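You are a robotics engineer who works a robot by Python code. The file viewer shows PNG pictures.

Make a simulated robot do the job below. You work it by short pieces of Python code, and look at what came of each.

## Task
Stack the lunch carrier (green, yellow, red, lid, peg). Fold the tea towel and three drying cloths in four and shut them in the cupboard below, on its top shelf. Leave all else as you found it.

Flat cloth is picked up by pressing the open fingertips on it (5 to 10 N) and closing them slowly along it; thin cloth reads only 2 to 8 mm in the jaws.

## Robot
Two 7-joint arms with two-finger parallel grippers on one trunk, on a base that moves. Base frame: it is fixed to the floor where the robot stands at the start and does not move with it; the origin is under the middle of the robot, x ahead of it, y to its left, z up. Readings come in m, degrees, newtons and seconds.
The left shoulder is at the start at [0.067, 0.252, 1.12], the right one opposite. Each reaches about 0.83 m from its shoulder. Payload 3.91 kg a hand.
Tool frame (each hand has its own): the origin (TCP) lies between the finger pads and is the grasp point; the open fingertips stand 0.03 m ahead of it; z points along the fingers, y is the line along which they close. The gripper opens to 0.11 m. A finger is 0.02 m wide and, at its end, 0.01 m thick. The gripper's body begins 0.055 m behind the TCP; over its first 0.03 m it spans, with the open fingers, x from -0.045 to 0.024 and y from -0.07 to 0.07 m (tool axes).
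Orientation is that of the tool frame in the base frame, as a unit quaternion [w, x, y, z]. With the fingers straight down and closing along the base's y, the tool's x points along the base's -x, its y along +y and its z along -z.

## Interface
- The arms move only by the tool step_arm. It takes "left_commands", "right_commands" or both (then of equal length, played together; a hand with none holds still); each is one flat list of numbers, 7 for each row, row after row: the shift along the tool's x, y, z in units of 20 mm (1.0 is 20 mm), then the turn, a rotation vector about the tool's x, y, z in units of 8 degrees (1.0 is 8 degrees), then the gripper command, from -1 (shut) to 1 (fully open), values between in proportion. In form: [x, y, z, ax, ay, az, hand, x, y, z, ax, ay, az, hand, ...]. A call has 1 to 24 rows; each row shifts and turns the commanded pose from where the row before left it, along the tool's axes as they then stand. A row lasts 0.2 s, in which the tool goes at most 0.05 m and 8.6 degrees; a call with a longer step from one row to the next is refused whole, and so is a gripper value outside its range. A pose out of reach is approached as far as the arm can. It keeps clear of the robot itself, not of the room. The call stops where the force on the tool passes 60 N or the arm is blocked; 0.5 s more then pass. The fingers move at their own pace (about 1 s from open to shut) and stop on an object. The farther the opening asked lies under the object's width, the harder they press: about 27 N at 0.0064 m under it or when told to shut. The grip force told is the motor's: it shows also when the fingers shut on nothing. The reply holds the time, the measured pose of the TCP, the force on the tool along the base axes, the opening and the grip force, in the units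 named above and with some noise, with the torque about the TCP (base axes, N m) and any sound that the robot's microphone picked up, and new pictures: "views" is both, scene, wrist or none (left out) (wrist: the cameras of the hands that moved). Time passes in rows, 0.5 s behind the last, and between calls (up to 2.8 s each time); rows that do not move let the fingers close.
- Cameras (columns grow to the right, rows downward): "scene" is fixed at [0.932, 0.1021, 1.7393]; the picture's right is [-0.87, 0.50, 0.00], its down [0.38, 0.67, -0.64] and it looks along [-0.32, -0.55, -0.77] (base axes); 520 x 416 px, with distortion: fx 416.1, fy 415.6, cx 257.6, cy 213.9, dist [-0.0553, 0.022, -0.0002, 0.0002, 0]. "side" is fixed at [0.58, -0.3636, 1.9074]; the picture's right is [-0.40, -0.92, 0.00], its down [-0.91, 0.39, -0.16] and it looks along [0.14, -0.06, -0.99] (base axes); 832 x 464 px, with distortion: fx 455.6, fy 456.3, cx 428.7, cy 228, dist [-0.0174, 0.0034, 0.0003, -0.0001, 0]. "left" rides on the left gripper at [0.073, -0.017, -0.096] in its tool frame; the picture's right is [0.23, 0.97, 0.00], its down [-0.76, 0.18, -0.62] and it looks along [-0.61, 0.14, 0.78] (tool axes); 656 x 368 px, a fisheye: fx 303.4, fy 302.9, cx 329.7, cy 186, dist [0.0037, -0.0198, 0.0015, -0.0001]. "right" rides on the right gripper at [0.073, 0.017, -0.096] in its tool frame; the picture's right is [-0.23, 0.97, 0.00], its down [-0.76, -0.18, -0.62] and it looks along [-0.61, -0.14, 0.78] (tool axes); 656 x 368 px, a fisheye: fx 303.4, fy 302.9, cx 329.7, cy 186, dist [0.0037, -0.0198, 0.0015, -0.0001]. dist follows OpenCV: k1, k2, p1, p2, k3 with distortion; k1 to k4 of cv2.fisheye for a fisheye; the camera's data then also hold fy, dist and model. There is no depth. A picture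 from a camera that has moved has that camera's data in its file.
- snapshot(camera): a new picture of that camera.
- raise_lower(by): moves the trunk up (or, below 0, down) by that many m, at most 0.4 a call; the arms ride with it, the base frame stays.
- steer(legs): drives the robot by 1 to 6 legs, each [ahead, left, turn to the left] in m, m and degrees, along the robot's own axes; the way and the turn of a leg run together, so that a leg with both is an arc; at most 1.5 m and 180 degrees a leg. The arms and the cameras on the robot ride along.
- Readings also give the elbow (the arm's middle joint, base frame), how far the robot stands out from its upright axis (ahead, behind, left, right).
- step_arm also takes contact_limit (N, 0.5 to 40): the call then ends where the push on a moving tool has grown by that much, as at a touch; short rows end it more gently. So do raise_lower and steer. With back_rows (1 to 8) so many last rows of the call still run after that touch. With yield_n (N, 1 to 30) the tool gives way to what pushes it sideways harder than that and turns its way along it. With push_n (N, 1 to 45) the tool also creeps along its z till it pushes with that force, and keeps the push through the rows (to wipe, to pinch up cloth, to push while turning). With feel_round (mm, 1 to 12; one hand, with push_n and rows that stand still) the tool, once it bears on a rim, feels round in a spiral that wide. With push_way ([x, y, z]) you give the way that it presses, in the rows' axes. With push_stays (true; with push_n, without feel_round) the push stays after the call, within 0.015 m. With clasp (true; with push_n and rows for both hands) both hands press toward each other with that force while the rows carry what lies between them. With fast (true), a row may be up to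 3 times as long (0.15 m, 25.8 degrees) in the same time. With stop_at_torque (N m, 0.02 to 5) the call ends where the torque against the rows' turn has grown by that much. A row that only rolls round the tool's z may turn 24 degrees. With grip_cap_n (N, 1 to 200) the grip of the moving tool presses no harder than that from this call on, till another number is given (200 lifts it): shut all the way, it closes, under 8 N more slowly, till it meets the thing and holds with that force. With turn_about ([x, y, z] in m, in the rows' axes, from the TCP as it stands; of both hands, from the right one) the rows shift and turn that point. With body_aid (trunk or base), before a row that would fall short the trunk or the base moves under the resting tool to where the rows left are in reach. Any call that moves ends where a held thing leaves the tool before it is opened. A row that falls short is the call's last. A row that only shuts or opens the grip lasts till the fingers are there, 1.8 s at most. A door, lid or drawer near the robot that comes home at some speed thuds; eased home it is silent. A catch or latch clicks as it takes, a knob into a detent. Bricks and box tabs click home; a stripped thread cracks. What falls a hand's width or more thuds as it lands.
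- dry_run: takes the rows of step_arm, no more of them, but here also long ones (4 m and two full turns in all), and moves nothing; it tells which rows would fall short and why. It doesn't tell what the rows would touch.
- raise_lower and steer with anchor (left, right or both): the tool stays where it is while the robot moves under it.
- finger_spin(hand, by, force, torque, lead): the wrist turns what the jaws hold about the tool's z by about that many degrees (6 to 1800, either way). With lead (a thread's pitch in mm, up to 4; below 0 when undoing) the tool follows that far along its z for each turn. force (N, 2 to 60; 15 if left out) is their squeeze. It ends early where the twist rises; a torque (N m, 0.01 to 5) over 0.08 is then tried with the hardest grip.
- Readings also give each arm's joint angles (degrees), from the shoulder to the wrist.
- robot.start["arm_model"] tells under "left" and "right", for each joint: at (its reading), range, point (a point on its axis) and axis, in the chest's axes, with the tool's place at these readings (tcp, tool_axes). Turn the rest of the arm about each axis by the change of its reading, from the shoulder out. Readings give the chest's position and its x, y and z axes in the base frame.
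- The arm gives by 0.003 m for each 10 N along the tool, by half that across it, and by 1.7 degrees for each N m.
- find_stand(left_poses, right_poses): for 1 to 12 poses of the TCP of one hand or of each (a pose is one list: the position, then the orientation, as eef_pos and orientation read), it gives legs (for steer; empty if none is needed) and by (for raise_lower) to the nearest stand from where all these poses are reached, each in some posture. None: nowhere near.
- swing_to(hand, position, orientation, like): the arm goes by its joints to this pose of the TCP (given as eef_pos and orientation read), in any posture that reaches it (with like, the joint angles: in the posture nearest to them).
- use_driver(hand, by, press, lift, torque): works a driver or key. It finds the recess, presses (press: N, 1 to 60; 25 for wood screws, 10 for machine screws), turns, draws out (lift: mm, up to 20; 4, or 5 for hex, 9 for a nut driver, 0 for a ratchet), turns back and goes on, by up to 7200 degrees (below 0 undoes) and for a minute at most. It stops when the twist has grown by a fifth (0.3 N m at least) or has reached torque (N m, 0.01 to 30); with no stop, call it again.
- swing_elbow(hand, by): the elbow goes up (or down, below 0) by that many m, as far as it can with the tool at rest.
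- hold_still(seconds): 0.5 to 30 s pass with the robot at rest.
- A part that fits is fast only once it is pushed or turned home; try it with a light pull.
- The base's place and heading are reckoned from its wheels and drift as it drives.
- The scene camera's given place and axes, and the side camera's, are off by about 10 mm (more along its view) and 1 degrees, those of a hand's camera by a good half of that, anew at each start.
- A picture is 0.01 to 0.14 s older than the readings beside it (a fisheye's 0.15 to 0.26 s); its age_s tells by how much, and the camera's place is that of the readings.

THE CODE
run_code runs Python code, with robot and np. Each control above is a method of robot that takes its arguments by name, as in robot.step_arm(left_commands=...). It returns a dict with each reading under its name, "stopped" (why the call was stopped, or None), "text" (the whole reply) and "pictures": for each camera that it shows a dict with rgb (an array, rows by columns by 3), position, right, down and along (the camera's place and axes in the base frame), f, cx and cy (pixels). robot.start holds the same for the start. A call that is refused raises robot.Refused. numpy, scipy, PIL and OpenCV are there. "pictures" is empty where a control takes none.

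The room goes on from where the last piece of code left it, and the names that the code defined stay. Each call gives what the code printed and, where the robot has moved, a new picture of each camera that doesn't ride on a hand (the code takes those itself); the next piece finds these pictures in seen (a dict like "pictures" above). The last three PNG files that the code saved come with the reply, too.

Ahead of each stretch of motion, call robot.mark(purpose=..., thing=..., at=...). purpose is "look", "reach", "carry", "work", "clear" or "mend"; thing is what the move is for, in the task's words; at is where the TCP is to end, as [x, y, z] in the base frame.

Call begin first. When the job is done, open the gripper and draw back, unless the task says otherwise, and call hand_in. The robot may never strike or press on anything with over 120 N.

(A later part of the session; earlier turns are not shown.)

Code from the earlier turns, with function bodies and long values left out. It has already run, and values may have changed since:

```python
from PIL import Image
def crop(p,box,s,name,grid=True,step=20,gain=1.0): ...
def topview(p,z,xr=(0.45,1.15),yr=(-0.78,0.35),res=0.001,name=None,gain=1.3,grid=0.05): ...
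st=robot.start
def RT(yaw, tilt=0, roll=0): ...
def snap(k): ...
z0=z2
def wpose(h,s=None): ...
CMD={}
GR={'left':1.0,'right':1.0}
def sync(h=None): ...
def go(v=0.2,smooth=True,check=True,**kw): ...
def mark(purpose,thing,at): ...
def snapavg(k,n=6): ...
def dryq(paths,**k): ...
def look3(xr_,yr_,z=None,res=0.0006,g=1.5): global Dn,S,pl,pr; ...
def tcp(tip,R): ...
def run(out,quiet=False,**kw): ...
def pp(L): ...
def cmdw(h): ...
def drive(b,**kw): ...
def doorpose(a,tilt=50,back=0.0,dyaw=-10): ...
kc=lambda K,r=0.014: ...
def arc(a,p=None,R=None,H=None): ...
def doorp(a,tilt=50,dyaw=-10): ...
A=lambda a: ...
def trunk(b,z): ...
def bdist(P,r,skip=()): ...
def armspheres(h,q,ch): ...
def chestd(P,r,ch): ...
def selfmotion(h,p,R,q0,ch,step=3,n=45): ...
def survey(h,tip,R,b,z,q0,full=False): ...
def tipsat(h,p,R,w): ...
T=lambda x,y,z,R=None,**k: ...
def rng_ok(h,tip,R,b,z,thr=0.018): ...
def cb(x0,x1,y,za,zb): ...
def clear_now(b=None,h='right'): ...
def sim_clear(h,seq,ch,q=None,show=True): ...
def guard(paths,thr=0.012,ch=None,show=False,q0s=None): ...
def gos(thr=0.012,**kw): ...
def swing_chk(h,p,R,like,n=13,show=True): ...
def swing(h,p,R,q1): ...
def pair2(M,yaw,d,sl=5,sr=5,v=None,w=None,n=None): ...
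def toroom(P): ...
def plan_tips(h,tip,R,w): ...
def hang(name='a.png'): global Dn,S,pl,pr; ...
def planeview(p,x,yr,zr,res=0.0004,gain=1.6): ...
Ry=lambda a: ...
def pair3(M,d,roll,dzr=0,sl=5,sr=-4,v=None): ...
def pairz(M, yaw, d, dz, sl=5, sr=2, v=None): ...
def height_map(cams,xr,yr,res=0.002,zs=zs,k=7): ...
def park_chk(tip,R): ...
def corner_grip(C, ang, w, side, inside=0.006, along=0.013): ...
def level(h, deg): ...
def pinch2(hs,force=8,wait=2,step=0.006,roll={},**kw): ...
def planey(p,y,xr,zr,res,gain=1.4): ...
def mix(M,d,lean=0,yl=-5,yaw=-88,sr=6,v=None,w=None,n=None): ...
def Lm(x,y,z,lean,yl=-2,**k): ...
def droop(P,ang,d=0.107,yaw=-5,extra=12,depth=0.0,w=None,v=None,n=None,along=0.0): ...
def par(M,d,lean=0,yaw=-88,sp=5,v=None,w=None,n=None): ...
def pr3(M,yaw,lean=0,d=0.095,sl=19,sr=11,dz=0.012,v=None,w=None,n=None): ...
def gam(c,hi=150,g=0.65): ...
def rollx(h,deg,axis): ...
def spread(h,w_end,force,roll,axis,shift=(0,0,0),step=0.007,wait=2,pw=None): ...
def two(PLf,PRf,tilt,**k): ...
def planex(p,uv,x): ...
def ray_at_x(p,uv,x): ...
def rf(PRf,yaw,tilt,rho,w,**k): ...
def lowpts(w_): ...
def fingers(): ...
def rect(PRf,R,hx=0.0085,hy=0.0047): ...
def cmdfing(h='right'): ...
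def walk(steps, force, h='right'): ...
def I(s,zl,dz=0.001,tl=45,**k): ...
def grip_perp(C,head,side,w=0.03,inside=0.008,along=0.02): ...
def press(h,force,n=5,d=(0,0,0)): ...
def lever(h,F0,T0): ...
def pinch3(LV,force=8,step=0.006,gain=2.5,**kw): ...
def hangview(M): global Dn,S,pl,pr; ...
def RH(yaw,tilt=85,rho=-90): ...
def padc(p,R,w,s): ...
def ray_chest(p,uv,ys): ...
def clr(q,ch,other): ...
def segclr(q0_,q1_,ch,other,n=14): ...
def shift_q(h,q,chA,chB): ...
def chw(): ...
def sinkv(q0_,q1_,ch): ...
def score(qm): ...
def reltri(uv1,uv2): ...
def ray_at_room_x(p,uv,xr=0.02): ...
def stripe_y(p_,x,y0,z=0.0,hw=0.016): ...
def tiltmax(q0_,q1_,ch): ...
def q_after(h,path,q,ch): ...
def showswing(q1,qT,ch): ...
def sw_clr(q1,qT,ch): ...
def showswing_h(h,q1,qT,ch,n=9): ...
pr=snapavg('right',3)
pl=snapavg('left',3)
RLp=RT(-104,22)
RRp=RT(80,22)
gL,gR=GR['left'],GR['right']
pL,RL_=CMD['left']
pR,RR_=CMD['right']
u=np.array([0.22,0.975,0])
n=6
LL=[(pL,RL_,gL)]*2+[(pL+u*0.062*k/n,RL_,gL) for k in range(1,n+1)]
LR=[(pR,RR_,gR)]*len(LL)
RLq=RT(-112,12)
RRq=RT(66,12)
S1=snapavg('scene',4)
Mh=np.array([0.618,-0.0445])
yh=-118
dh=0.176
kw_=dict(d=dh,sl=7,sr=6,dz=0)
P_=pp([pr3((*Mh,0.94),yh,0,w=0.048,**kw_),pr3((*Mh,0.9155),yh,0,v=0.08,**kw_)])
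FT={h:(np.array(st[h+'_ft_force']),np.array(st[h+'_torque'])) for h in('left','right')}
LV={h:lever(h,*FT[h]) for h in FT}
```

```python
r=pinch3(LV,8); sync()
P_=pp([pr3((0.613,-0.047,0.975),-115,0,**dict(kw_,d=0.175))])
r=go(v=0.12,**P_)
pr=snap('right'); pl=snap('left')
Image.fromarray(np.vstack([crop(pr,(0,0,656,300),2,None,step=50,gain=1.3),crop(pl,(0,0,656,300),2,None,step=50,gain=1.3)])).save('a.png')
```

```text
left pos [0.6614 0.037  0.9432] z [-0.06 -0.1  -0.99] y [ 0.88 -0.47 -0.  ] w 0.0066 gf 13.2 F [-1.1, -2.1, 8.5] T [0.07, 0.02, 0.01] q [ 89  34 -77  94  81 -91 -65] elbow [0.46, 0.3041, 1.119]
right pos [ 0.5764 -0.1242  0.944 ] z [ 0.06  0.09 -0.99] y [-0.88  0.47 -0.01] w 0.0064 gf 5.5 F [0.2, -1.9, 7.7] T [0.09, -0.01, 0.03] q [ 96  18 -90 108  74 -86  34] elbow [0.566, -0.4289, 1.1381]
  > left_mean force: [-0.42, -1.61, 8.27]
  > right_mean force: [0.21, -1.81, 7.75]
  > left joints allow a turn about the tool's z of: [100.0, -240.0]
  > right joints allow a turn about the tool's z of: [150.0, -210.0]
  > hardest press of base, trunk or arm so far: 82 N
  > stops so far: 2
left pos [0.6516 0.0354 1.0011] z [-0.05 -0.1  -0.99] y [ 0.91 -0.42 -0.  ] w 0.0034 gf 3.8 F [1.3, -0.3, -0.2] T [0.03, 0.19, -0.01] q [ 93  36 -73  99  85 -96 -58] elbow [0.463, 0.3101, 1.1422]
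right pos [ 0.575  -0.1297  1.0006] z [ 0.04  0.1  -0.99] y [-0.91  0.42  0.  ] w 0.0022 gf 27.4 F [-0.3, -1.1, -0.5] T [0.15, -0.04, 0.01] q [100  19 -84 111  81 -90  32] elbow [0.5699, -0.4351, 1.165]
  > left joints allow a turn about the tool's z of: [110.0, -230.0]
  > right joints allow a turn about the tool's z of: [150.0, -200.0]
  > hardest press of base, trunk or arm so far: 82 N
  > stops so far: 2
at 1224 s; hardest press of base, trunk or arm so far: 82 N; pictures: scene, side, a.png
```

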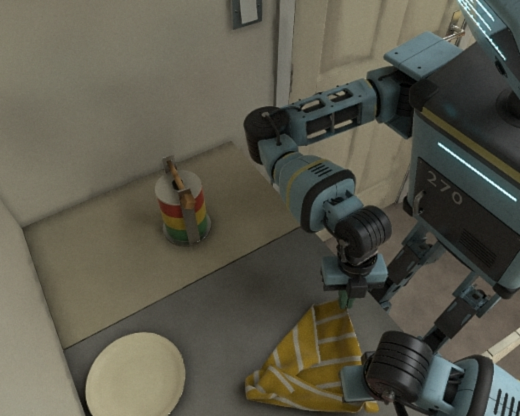

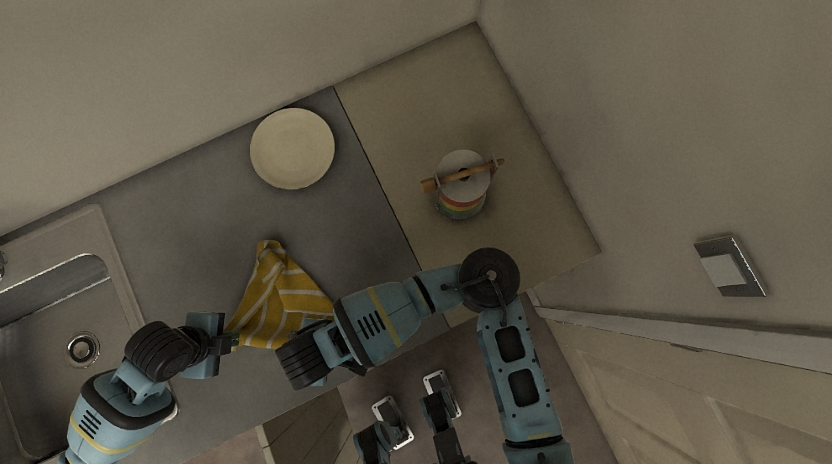

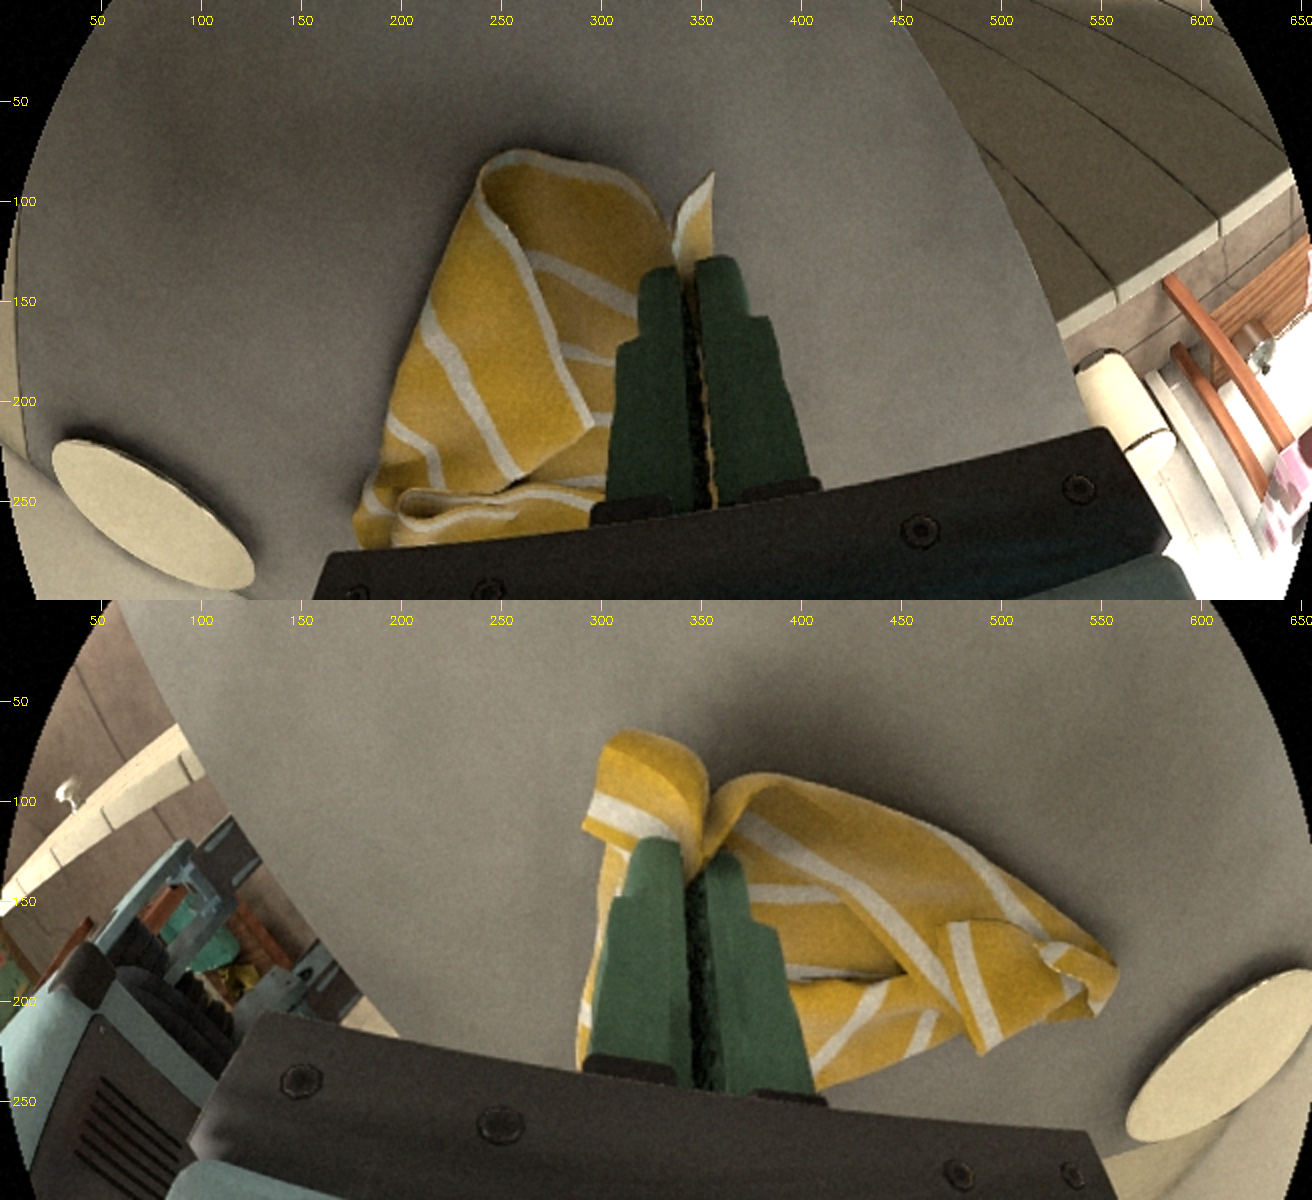

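```python
kw_=dict(d=0.178,sl=10,sr=10,dz=0)
for zt,ln in ((1.245,-35),):
    P_=pp([pr3((0.63,-0.07,1.08),-105,-14,**kw_),pr3((0.69,-0.10,1.18),-94,-28,**kw_),pr3((0.76,-0.11,zt),-88,ln,**kw_)])
    print(guard(P_,None,ch=chw(),show=True)); print(dryq(P_))
```

```text
left 0 [0.661 0.019 1.109] min 0.166 counter13 [ 104   26  -69   83  101 -113  -47] elbow [0.5  0.24 1.2 ] err 0.000
   left 1 [ 0.71  -0.007  1.206] min 0.250 door0 [ 134    4 -122   38  149 -115  -63] elbow [0.51 0.12 1.34] err 0.000
   left 2 [ 0.774 -0.015  1.269] min 0.250 door0 [ 138    0 -135   32  164 -115  -61] elbow [0.5  0.1  1.36] err 0.061
   right 0 [ 0.613 -0.163  1.109] min 0.073 carrier4 [105  25 -72 101 103 -96   9] elbow [ 0.57 -0.49  1.2 ] err 0.000
   right 1 [ 0.697 -0.195  1.206] min 0.094 carrier4 [ 120   16  -80   59  124 -113  -23] elbow [ 0.57 -0.44  1.28] err 0.000
   right 2 [ 0.78  -0.204  1.269] min 0.213 carrier4 [ 152   -9 -144   23  164 -113  -67] elbow [ 0.49 -0.32  1.42] err 0.116
(np.float64(0.07287643289392384), 'right0carrier4')
left hand would fall short: row 9, 10, 11, 12 (row 9: joint 6 at its end ; short by 0.024 m and 3.0 degrees; no clear posture reaches the last pose from here; it does with the base 0.2 m ahead and 0.0 to the left)
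right hand would fall short: row 10, 11, 12 (row 10: joint 6 at its end ; short by 0.03 m and 3.0 degrees; no clear
at 1224 s; hardest press of base, trunk or arm so far: 82 N; pictures: scene, side
```

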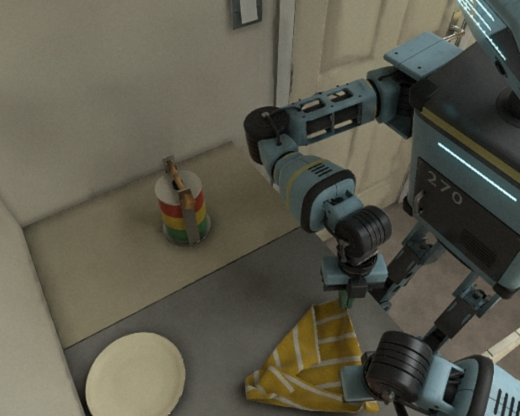

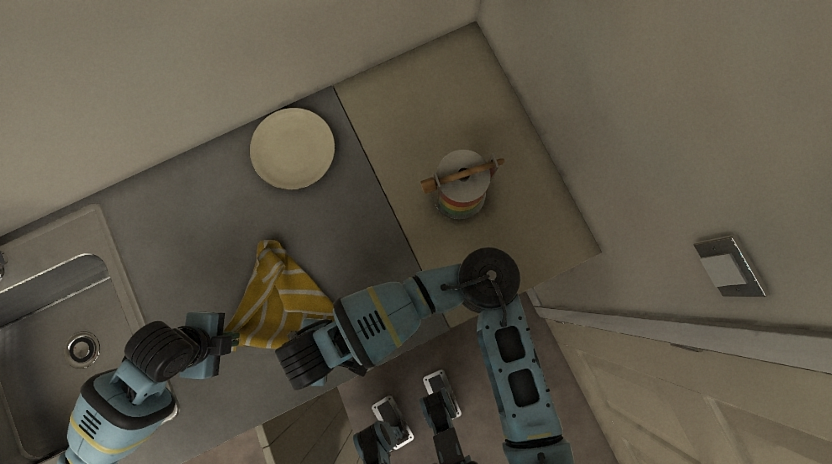

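```python
P_=pp([pr3((0.63,-0.07,1.08),-105,12,**kw_),pr3((0.69,-0.10,1.18),-94,26,**kw_),pr3((0.77,-0.11,1.245),-88,36,**kw_)])
print(guard(P_,None,ch=chw(),show=True)); print(dryq(P_))
```

```text
left 0 [0.648 0.023 1.109] min 0.167 counter14 [100  38 -65 108  88 -96 -43] elbow [0.46 0.31 1.18] err 0.000
   left 1 [ 0.684 -0.005  1.207] min 0.221 counter4 [110  32 -62 105  80 -96 -32] elbow [0.48 0.28 1.23] err 0.000
   left 2 [ 0.749 -0.016  1.269] min 0.250 door0 [116  25 -64  91  71 -93 -34] elbow [0.5  0.24 1.27] err 0.000
   right 0 [ 0.6   -0.159  1.109] min 0.077 carrier4 [111  24 -78 116  84 -96  20] elbow [ 0.57 -0.48  1.23] err 0.000
   right 1 [ 0.671 -0.193  1.207] min 0.122 carrier4 [120  29 -74 109  81 -96  -4] elbow [ 0.55 -0.51  1.28] err 0.000
   right 2 [ 0.756 -0.205  1.269] min 0.162 carrier4 [123  28 -73  94  75 -90 -26] elbow [ 0.55 -0.51  1.3 ] err 0.000
(np.float64(0.07667804744548812), 'right0carrier4')
every row is in reach
at 1224 s; hardest press of base, trunk or arm so far: 82 N; pictures: scene, side
```

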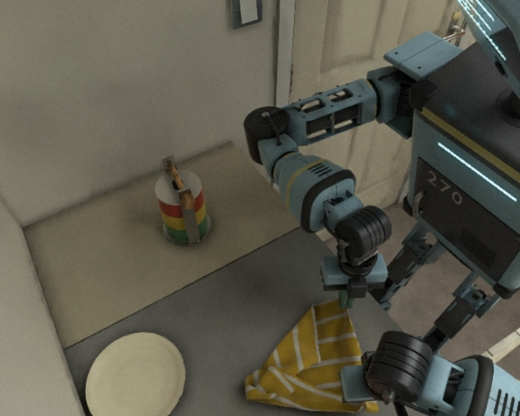

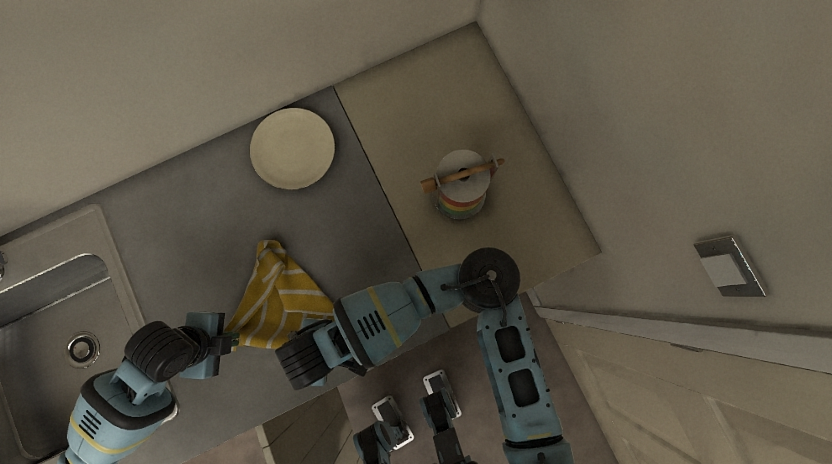

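```python
mark('mend','yellow drying cloth',(0.752,-0.11,1.269))
r=go(v=0.2,**P_); assert not r['stopped']
pr=snap('right'); pl=snap('left'); S1=snapavg('scene',2)
Image.fromarray(np.vstack([crop(pr,(0,0,656,300),2,None,step=50,gain=1.3),crop(pl,(0,0,656,300),2,None,step=50,gain=1.3)])).save('a.png')
crop(S1,(130,200,380,416),4,'b.png',gain=1.7);
```

```text
left pos [ 0.7516 -0.0177  1.2635] z [ 0.58 -0.15 -0.8 ] y [0.81 0.03 0.58] w 0.0032 gf 3.9 F [0.4, 0.3, 0.5] T [-0.03, 0.11, -0.02] q [116  25 -64  91  71 -93 -34] elbow [0.496, 0.259, 1.264]
right pos [ 0.7572 -0.2056  1.264 ] z [ 0.57  0.2  -0.8 ] y [-0.81 -0.02 -0.59] w 0.0022 gf 26.8 F [-2.0, -1.3, -2.9] T [0.23, -0.39, 0.06] q [123  28 -73  94  75 -89 -25] elbow [0.548, -0.489, 1.295]
  > left joints allow a turn about the tool's z of: [140.0, -220.0]
  > right joints allow a turn about the tool's z of: [210.0, -140.0]
  > hardest press of base, trunk or arm so far: 82 N
  > stops so far: 2
at 1227 s; hardest press of base, trunk or arm so far: 82 N; pictures: scene, side, a.png, b.png
```

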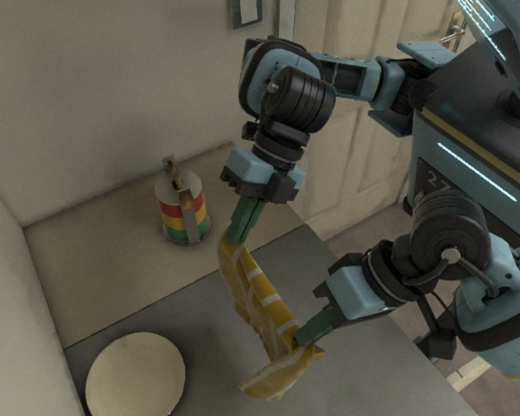

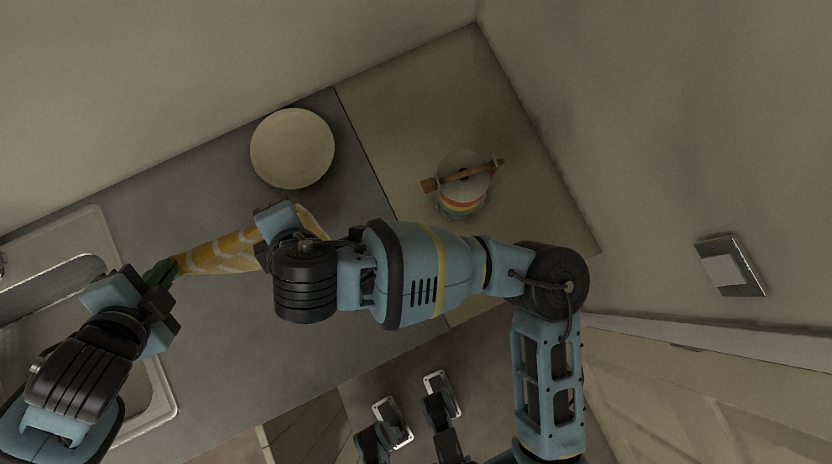

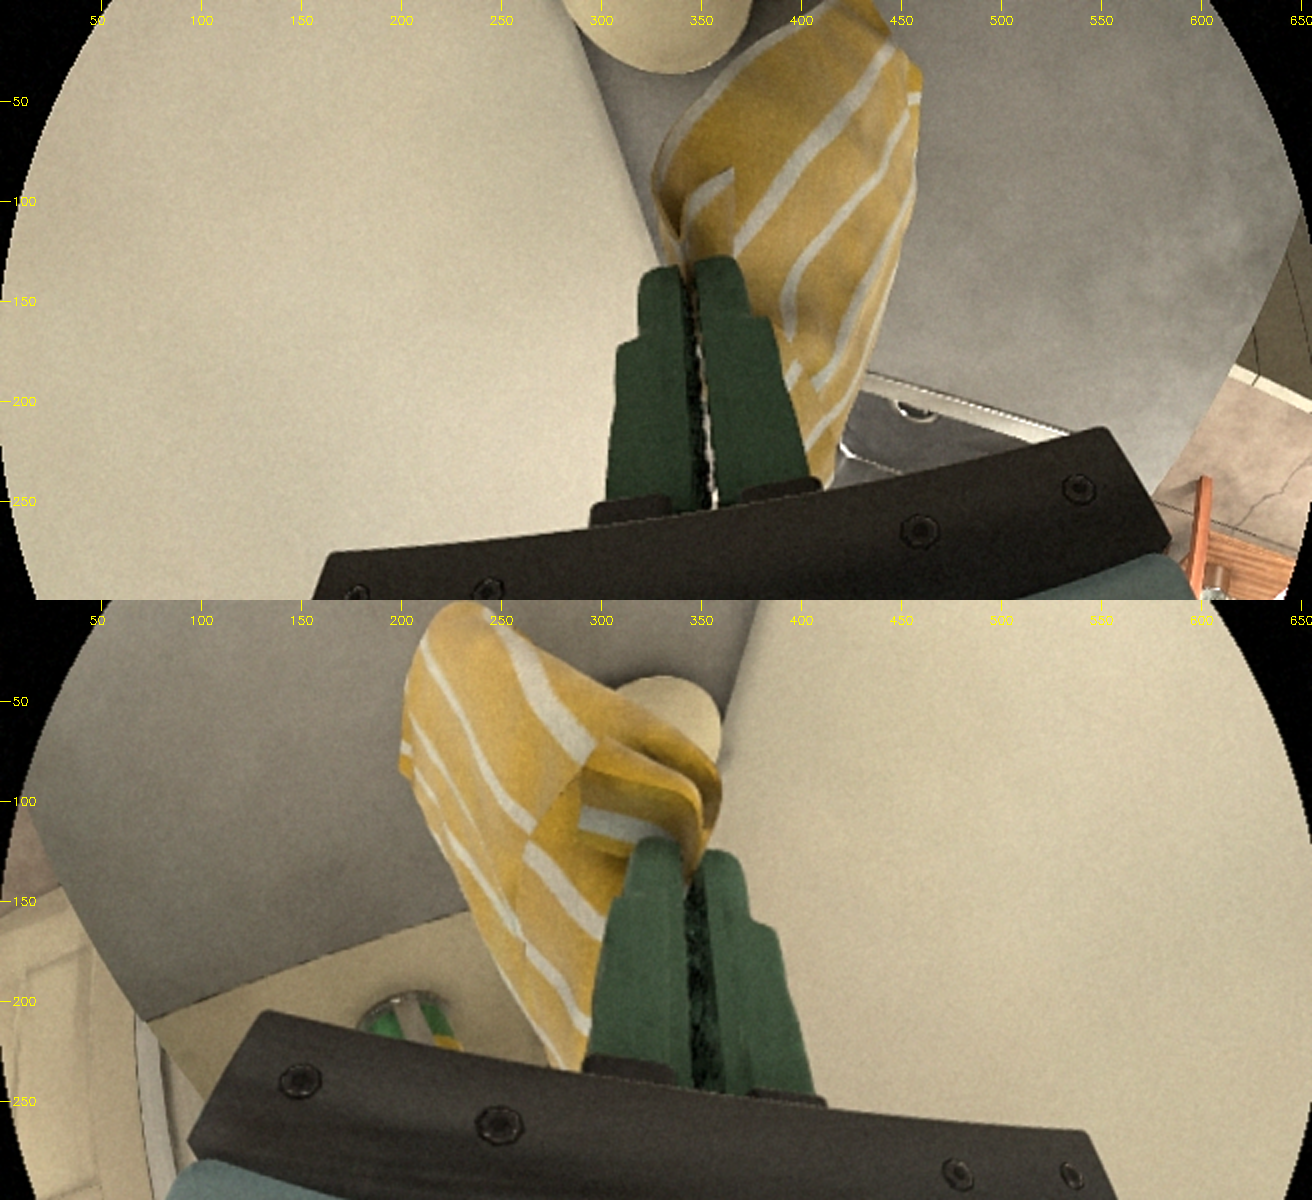

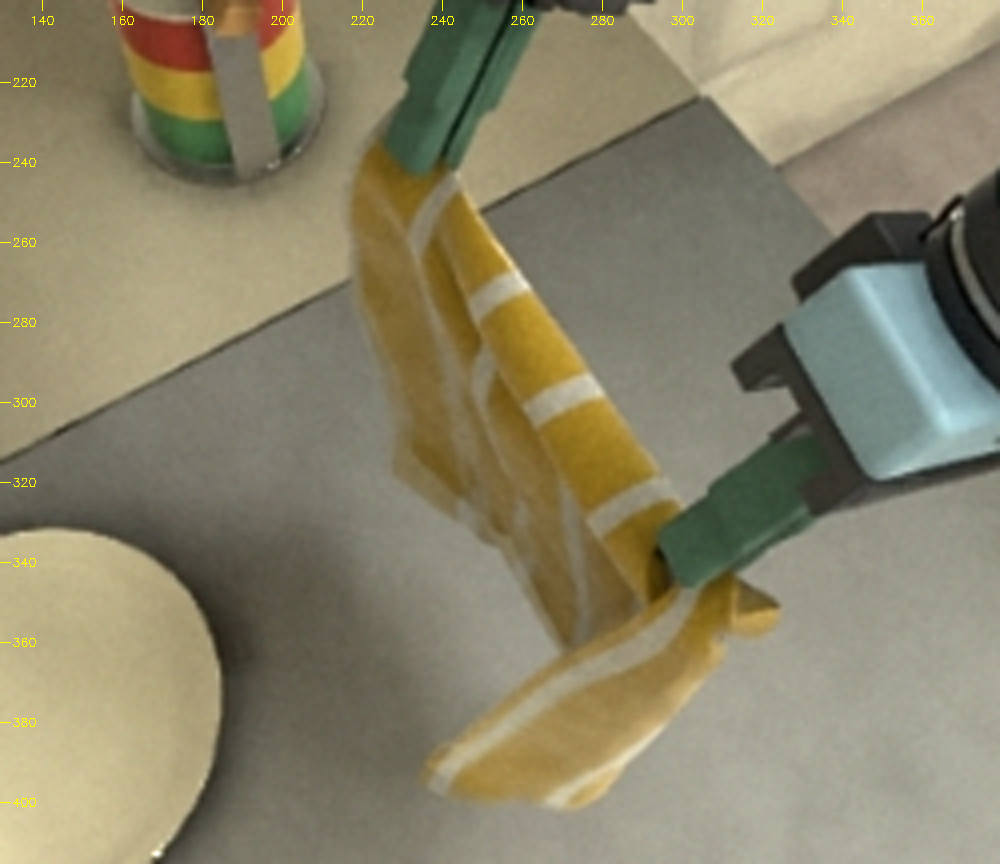

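```python
P_=pp([pr3((0.735,-0.112,1.19),-88,34,**kw_),pr3((0.655,-0.125,1.10),-88,28,**kw_),pr3((0.595,-0.14,1.01),-88,20,**kw_),pr3((0.565,-0.15,0.95),-88,10,v=0.12,**kw_),pr3((0.55,-0.152,0.925),-88,3,v=0.08,**kw_)])
print(guard(P_,0.02,ch=chw())); print(dryq(P_))
mark('mend','yellow drying cloth',(0.55,-0.152,0.955))
r=go(v=0.16,**P_); assert not r['stopped']
look3((0.46,0.92),(-0.34,0.12),res=0.0007)
```

```text
(np.float64(0.08484585950715925), 'right4frame4')
every row is in reach
left pos [ 0.5453 -0.0574  0.9505] z [ 0.05 -0.17 -0.98] y [1.   0.04 0.05] w 0.0034 gf 3.9 F [0.5, -1.3, 1.8] T [0.09, 0.08, 0.02] q [ 84  32 -78 122  70 -90  -6] elbow [0.459, 0.2911, 1.0931]
right pos [ 0.5514 -0.2463  0.9494] z [ 0.04  0.18 -0.98] y [-1.   -0.03 -0.05] w 0.0022 gf 27.2 F [-0.6, -0.9, -0.5] T [0.14, -0.11, 0.01] q [ 93  43 -87 129  74 -81  -2] elbow [0.5138, -0.5681, 1.1408]
  > left joints allow a turn about the tool's z of: [170.0, -190.0]
  > right joints allow a turn about the tool's z of: [190.0, -170.0]
  > hardest press of base, trunk or arm so far: 82 N
  > stops so far: 2
at 1234 s; hardest press of base, trunk or arm so far: 82 N; pictures: scene, side, a.png, b.png
```

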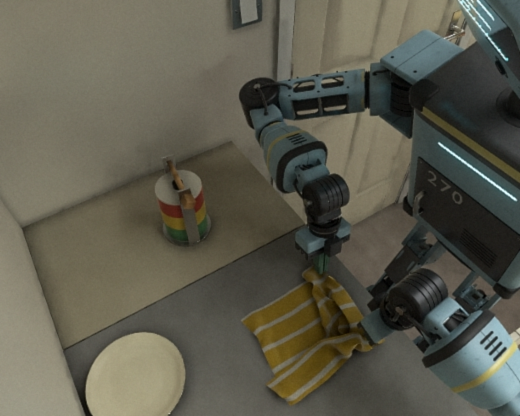

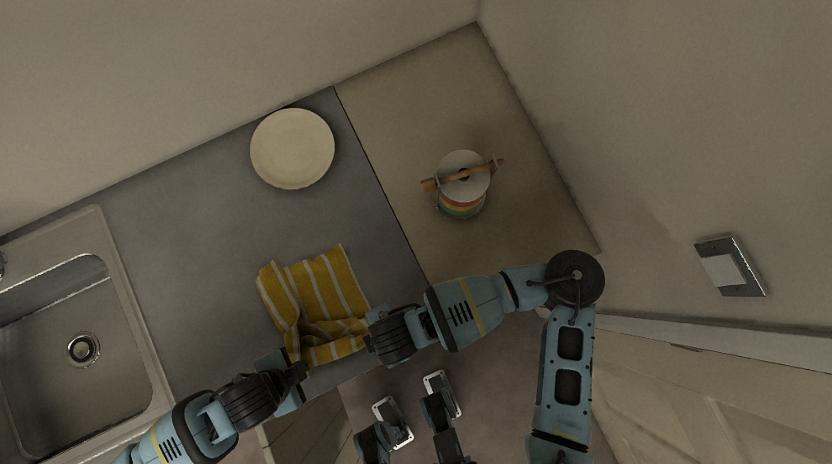

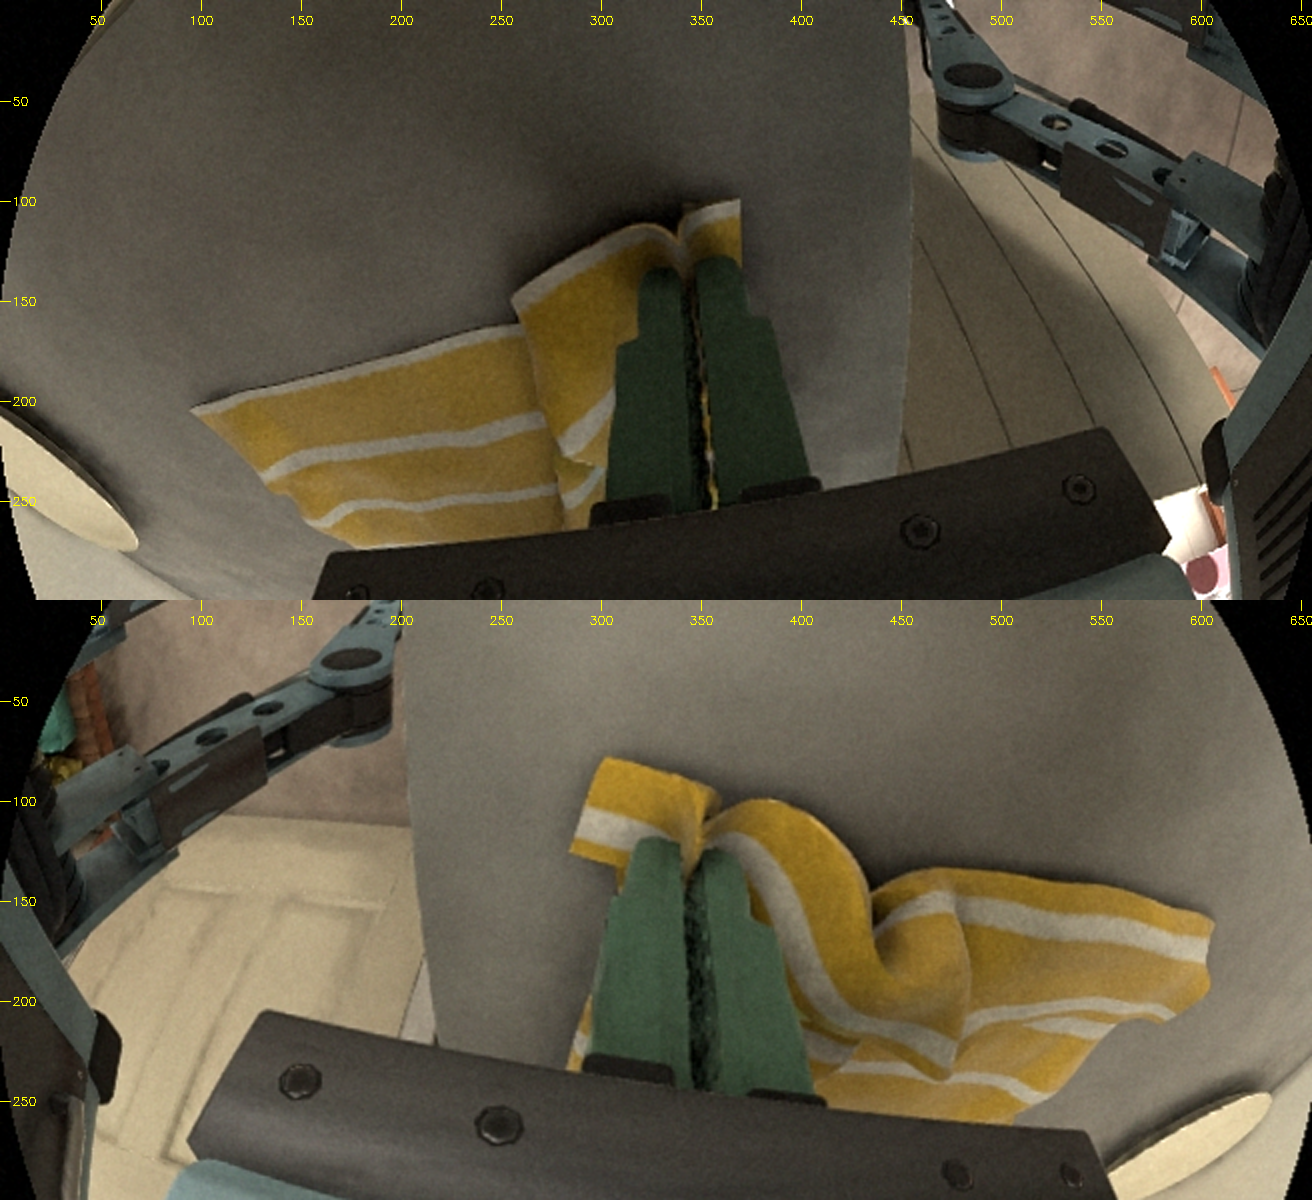

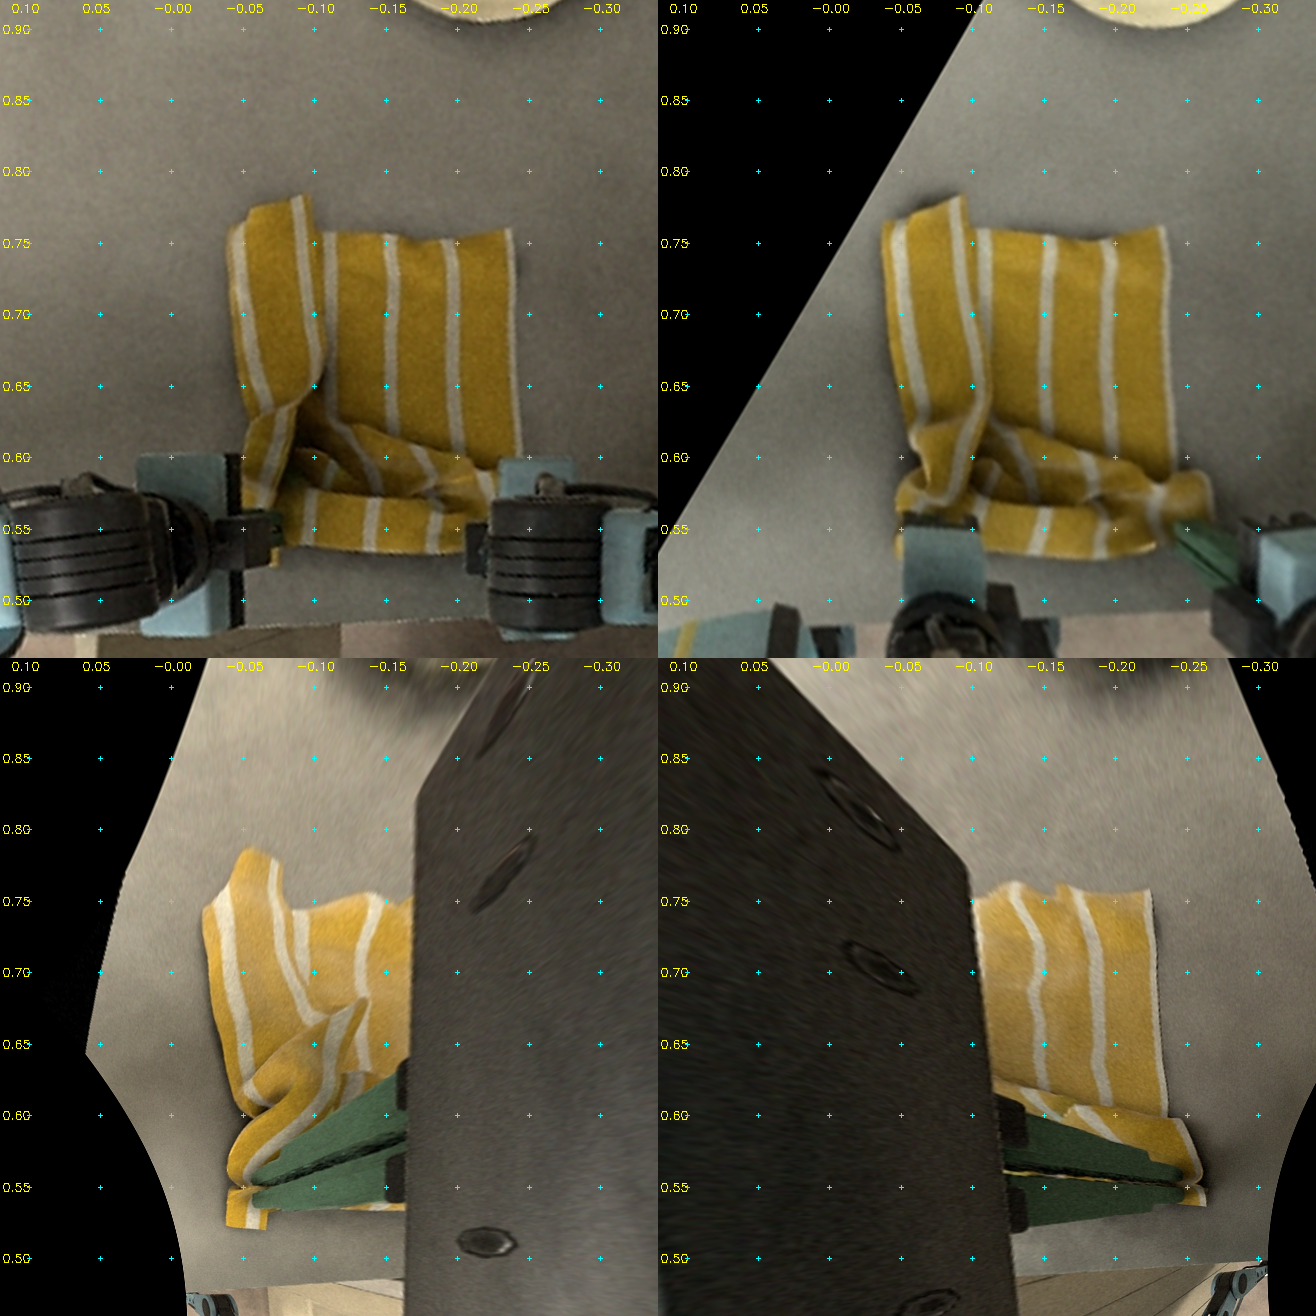

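```python
pL,RL_=wpose('left'); tipL=pL+0.03*RL_[:,2]; RLf=RT(0,14)
PLd=[T(*(tipL+[0,0,0.002]),RL_,w=0.028,n=3),T(tipL[0]+0.01,tipL[1]+0.005,0.985,RL_),T(0.67,-0.06,1.0,RT(-42,14)),T(0.765,-0.085,0.965,RLf,w=0.05)]
print(guard({'left':PLd},0.02,ch=chw(),show=True)); print(dryq({'left':PLd}))
mark('mend','yellow drying cloth',PLd[-1]['p'])
r=go(left=PLd,v=0.2); assert not r['stopped']
look3((0.48,0.86),(-0.30,0.08),res=0.0006)
```

```text
left 0 [ 0.545 -0.057  0.952] min 0.083 counter14 [ 85  32 -78 122  71 -90  -6] elbow [0.47 0.27 1.1 ] err 0.000
   left 1 [ 0.555 -0.052  1.015] min 0.116 counter14 [ 91  31 -72 122  80 -95  -6] elbow [0.48 0.27 1.13] err 0.000
   left 2 [ 0.665 -0.055  1.029] min 0.152 counter14 [ 92  25 -69 103  72 -94  26] elbow [0.5  0.24 1.13] err 0.000
   left 3 [ 0.758 -0.085  0.994] min 0.128 counter13 [ 93  10 -72  76  60 -93  56] elbow [0.52 0.15 1.13] err 0.000
(np.float64(0.08293363211501462), 'left0counter14')
every row is in reach
left pos [ 0.7581 -0.084   0.9881] z [ 0.24  0.01 -0.97] y [-0.01  1.    0.01] w 0.0503 gf 0.0 F [0.9, 0.3, 0.6] T [-0.03, 0.13, 0.0] q [ 93  10 -72  76  59 -93  56] elbow [0.5181, 0.1732, 1.1261]
  > left joints allow a turn about the tool's z of: [230.0, -150.0]
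  > hardest press of base, trunk or arm so far: 82 N
  > stops so far: 2
at 1239 s; hardest press of base, trunk or arm so far: 82 N; pictures: scene, side, a.png, b.png
```

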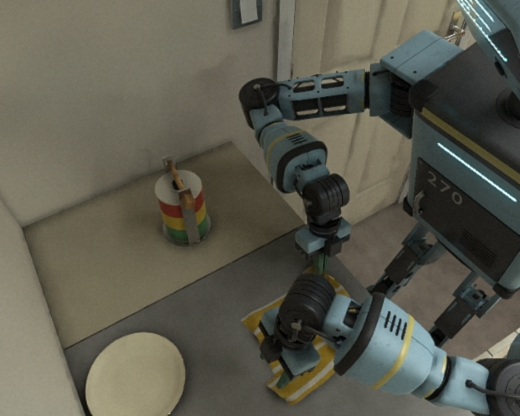

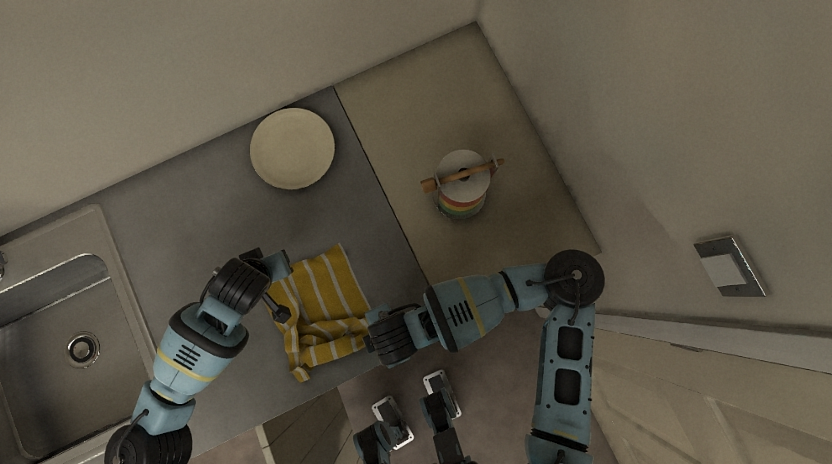

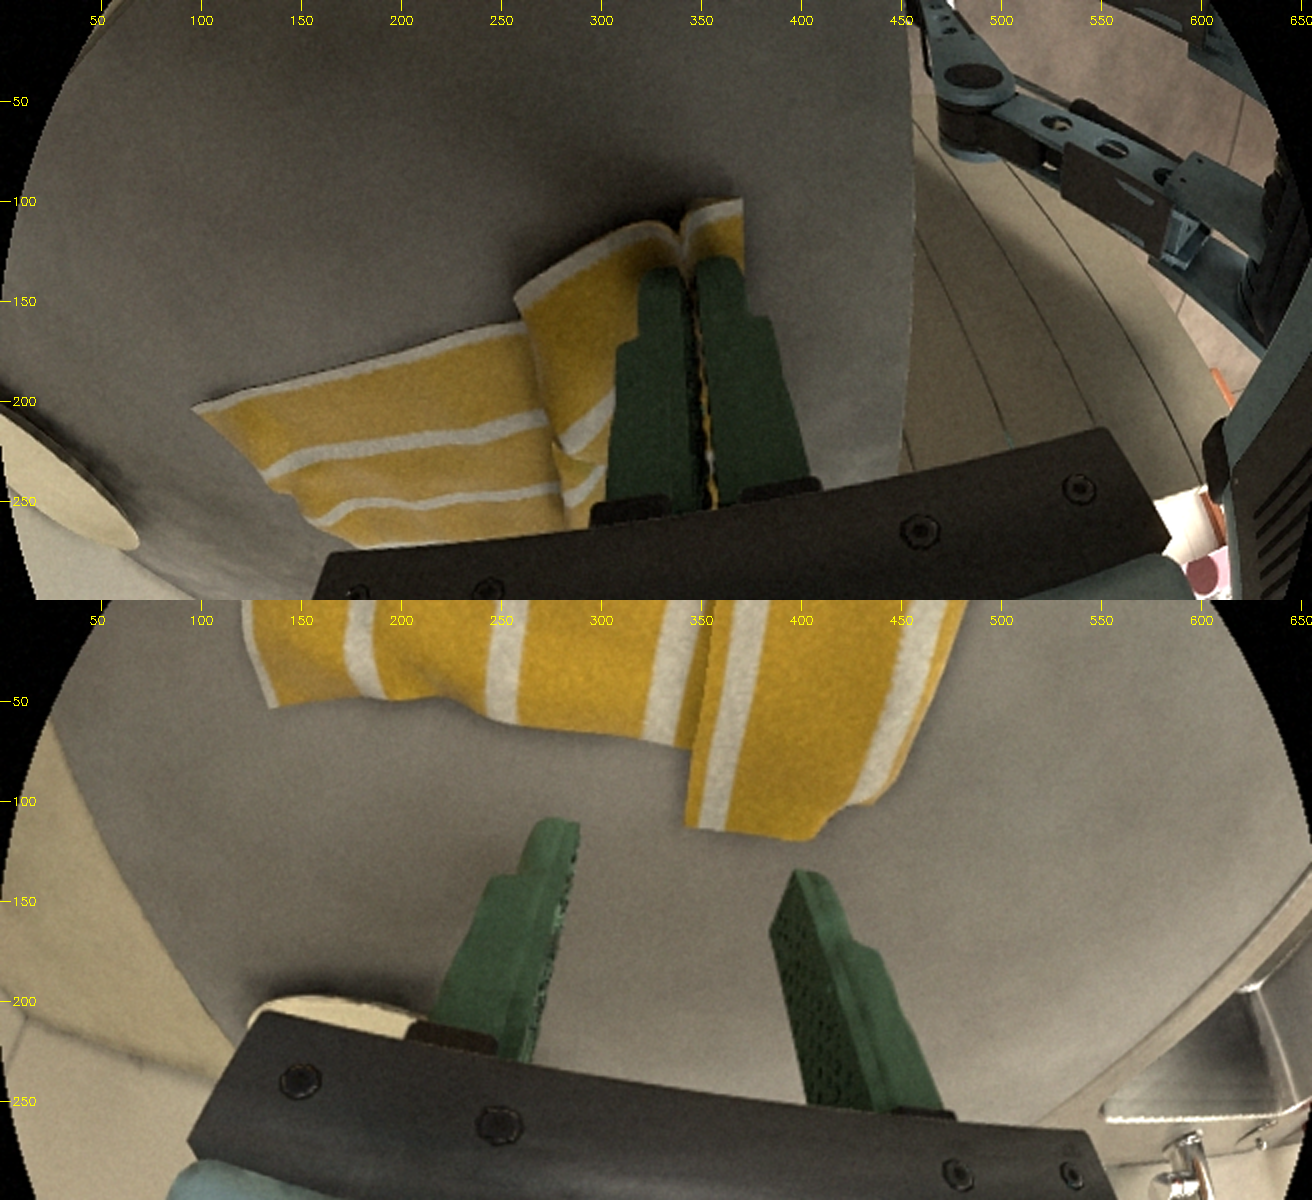

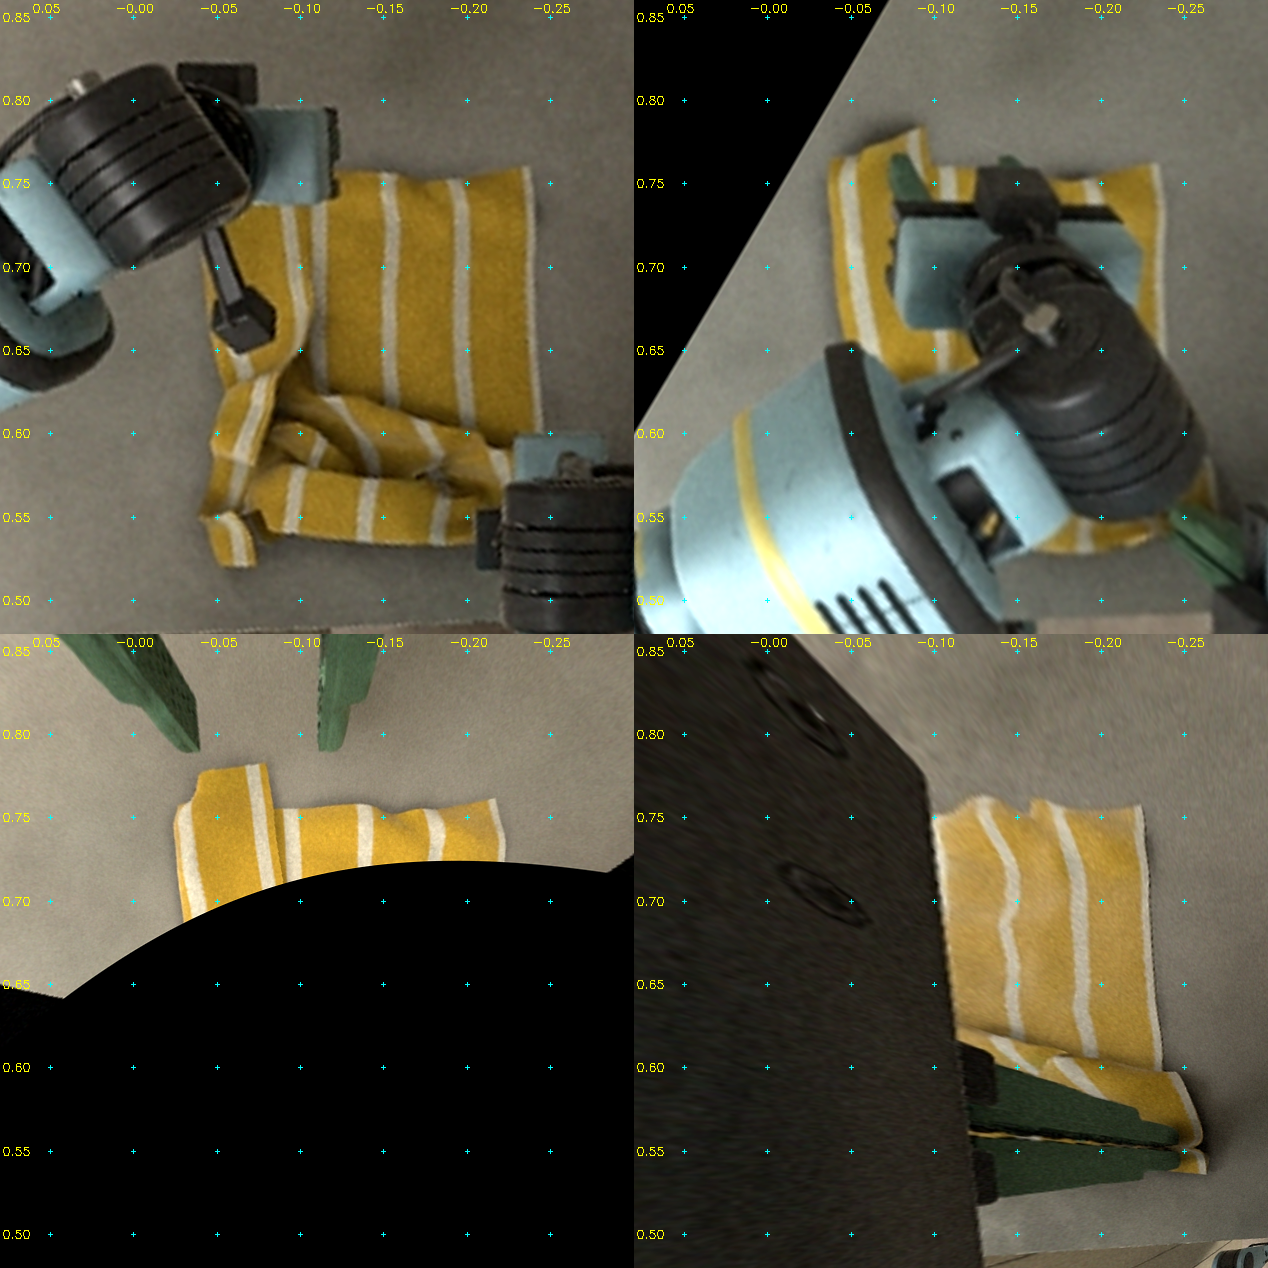

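```python
RLf=RT(3,8)
mark('mend','yellow drying cloth',tcp((0.771,-0.069,0.912),RLf))
r=go(left=[T(0.771,-0.069,0.935,RLf,w=0.044),T(0.771,-0.069,0.915,RLf,v=0.07)],v=0.15)
F0=np.array(st['left_ft_force']); T0=np.array(st['left_torque'])
r=run({'left':[(*CMD['left'],GR['left'])]*6},push_n=7)
LV={'left':lever('left',F0,T0)}
plq=snap('left')
r=pinch3(LV,7,gain=3.0); sync('left')
r=go(left=[T(0.773,-0.06,0.94,RLf)],v=0.08)
pl=snap('left')
Image.fromarray(np.vstack([crop(plq,(150,0,550,200),3,None,step=50,gain=1.3),crop(pl,(150,0,550,200),3,None,step=50,gain=1.3)])).save('a.png')
```

```text
left pos [ 0.7664 -0.0682  0.9414] z [ 0.14  0.02 -0.99] y [-0.06  1.    0.01] w 0.0442 gf 0.1 F [0.8, -0.5, 6.5] T [0.13, 0.13, 0.01] q [ 90   8 -74  66  61 -90  52] elbow [0.515, 0.163, 1.1127]
  > left joints allow a turn about the tool's z of: [220.0, -150.0]
  > hardest press of base, trunk or arm so far: 82 N
  > stops so far: 2
left pos [ 0.7664 -0.0683  0.9413] z [ 0.14  0.02 -0.99] y [-0.06  1.    0.01] w 0.0442 gf 0.1 F [0.5, -0.4, 7.4] T [0.18, 0.14, 0.02] q [ 90   8 -74  66  61 -90  52] elbow [0.515, 0.163, 1.1127]
  > left_mean force: [0.57, -0.64, 7.06]
  > right_mean force: [-0.52, -0.66, -0.52]
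  > left joints allow a turn about the tool's z of: [220.0, -150.0]
  > hardest press of base, trunk or arm so far: 82 N
  > stops so far: 2
left dF [-0.3  0.1  0.9] dT [0.05 0.01 0.01] lever along +y 0.0517 of 0.0271 tip z 0.9116
left pos [ 0.7667 -0.0681  0.9414] z [ 0.13  0.04 -0.99] y [-0.06  1.    0.03] w 0.0081 gf 16.0 F [0.1, 0.2, 8.1] T [0.06, 0.16, 0.01] q [ 90   7 -74  65  61 -91  52] elbow [0.5158, 0.1589, 1.115]
  > left_mean force: [0.75, 0.88, 7.07]
  > right_mean force: [-0.53, -0.68, -0.51]
  > left joints allow a turn about the tool's z of: [230.0, -150.0]
  > hardest press of base, trunk or arm so far: 82 N
  > stops so far: 2
left pos [ 0.7688 -0.0609  0.9668] z [ 0.14  0.01 -0.99] y [-0.05  1.   -0.  ] w 0.0077 gf 15.1 F [0.9, -0.1, 0.2] T [0.01, 0.12, 0.01] q [ 92   9 -72  68  62 -93  52] elbow [0.517, 0.1709, 1.123]
  > left joints allow a turn about the tool's z of: [220.0, -150.0]
  > hardest press of base, trunk or arm so far: 82 N
  > stops so far: 2
at 1246 s; hardest press of base, trunk or arm so far: 82 N; pictures: scene, side, a.png
```

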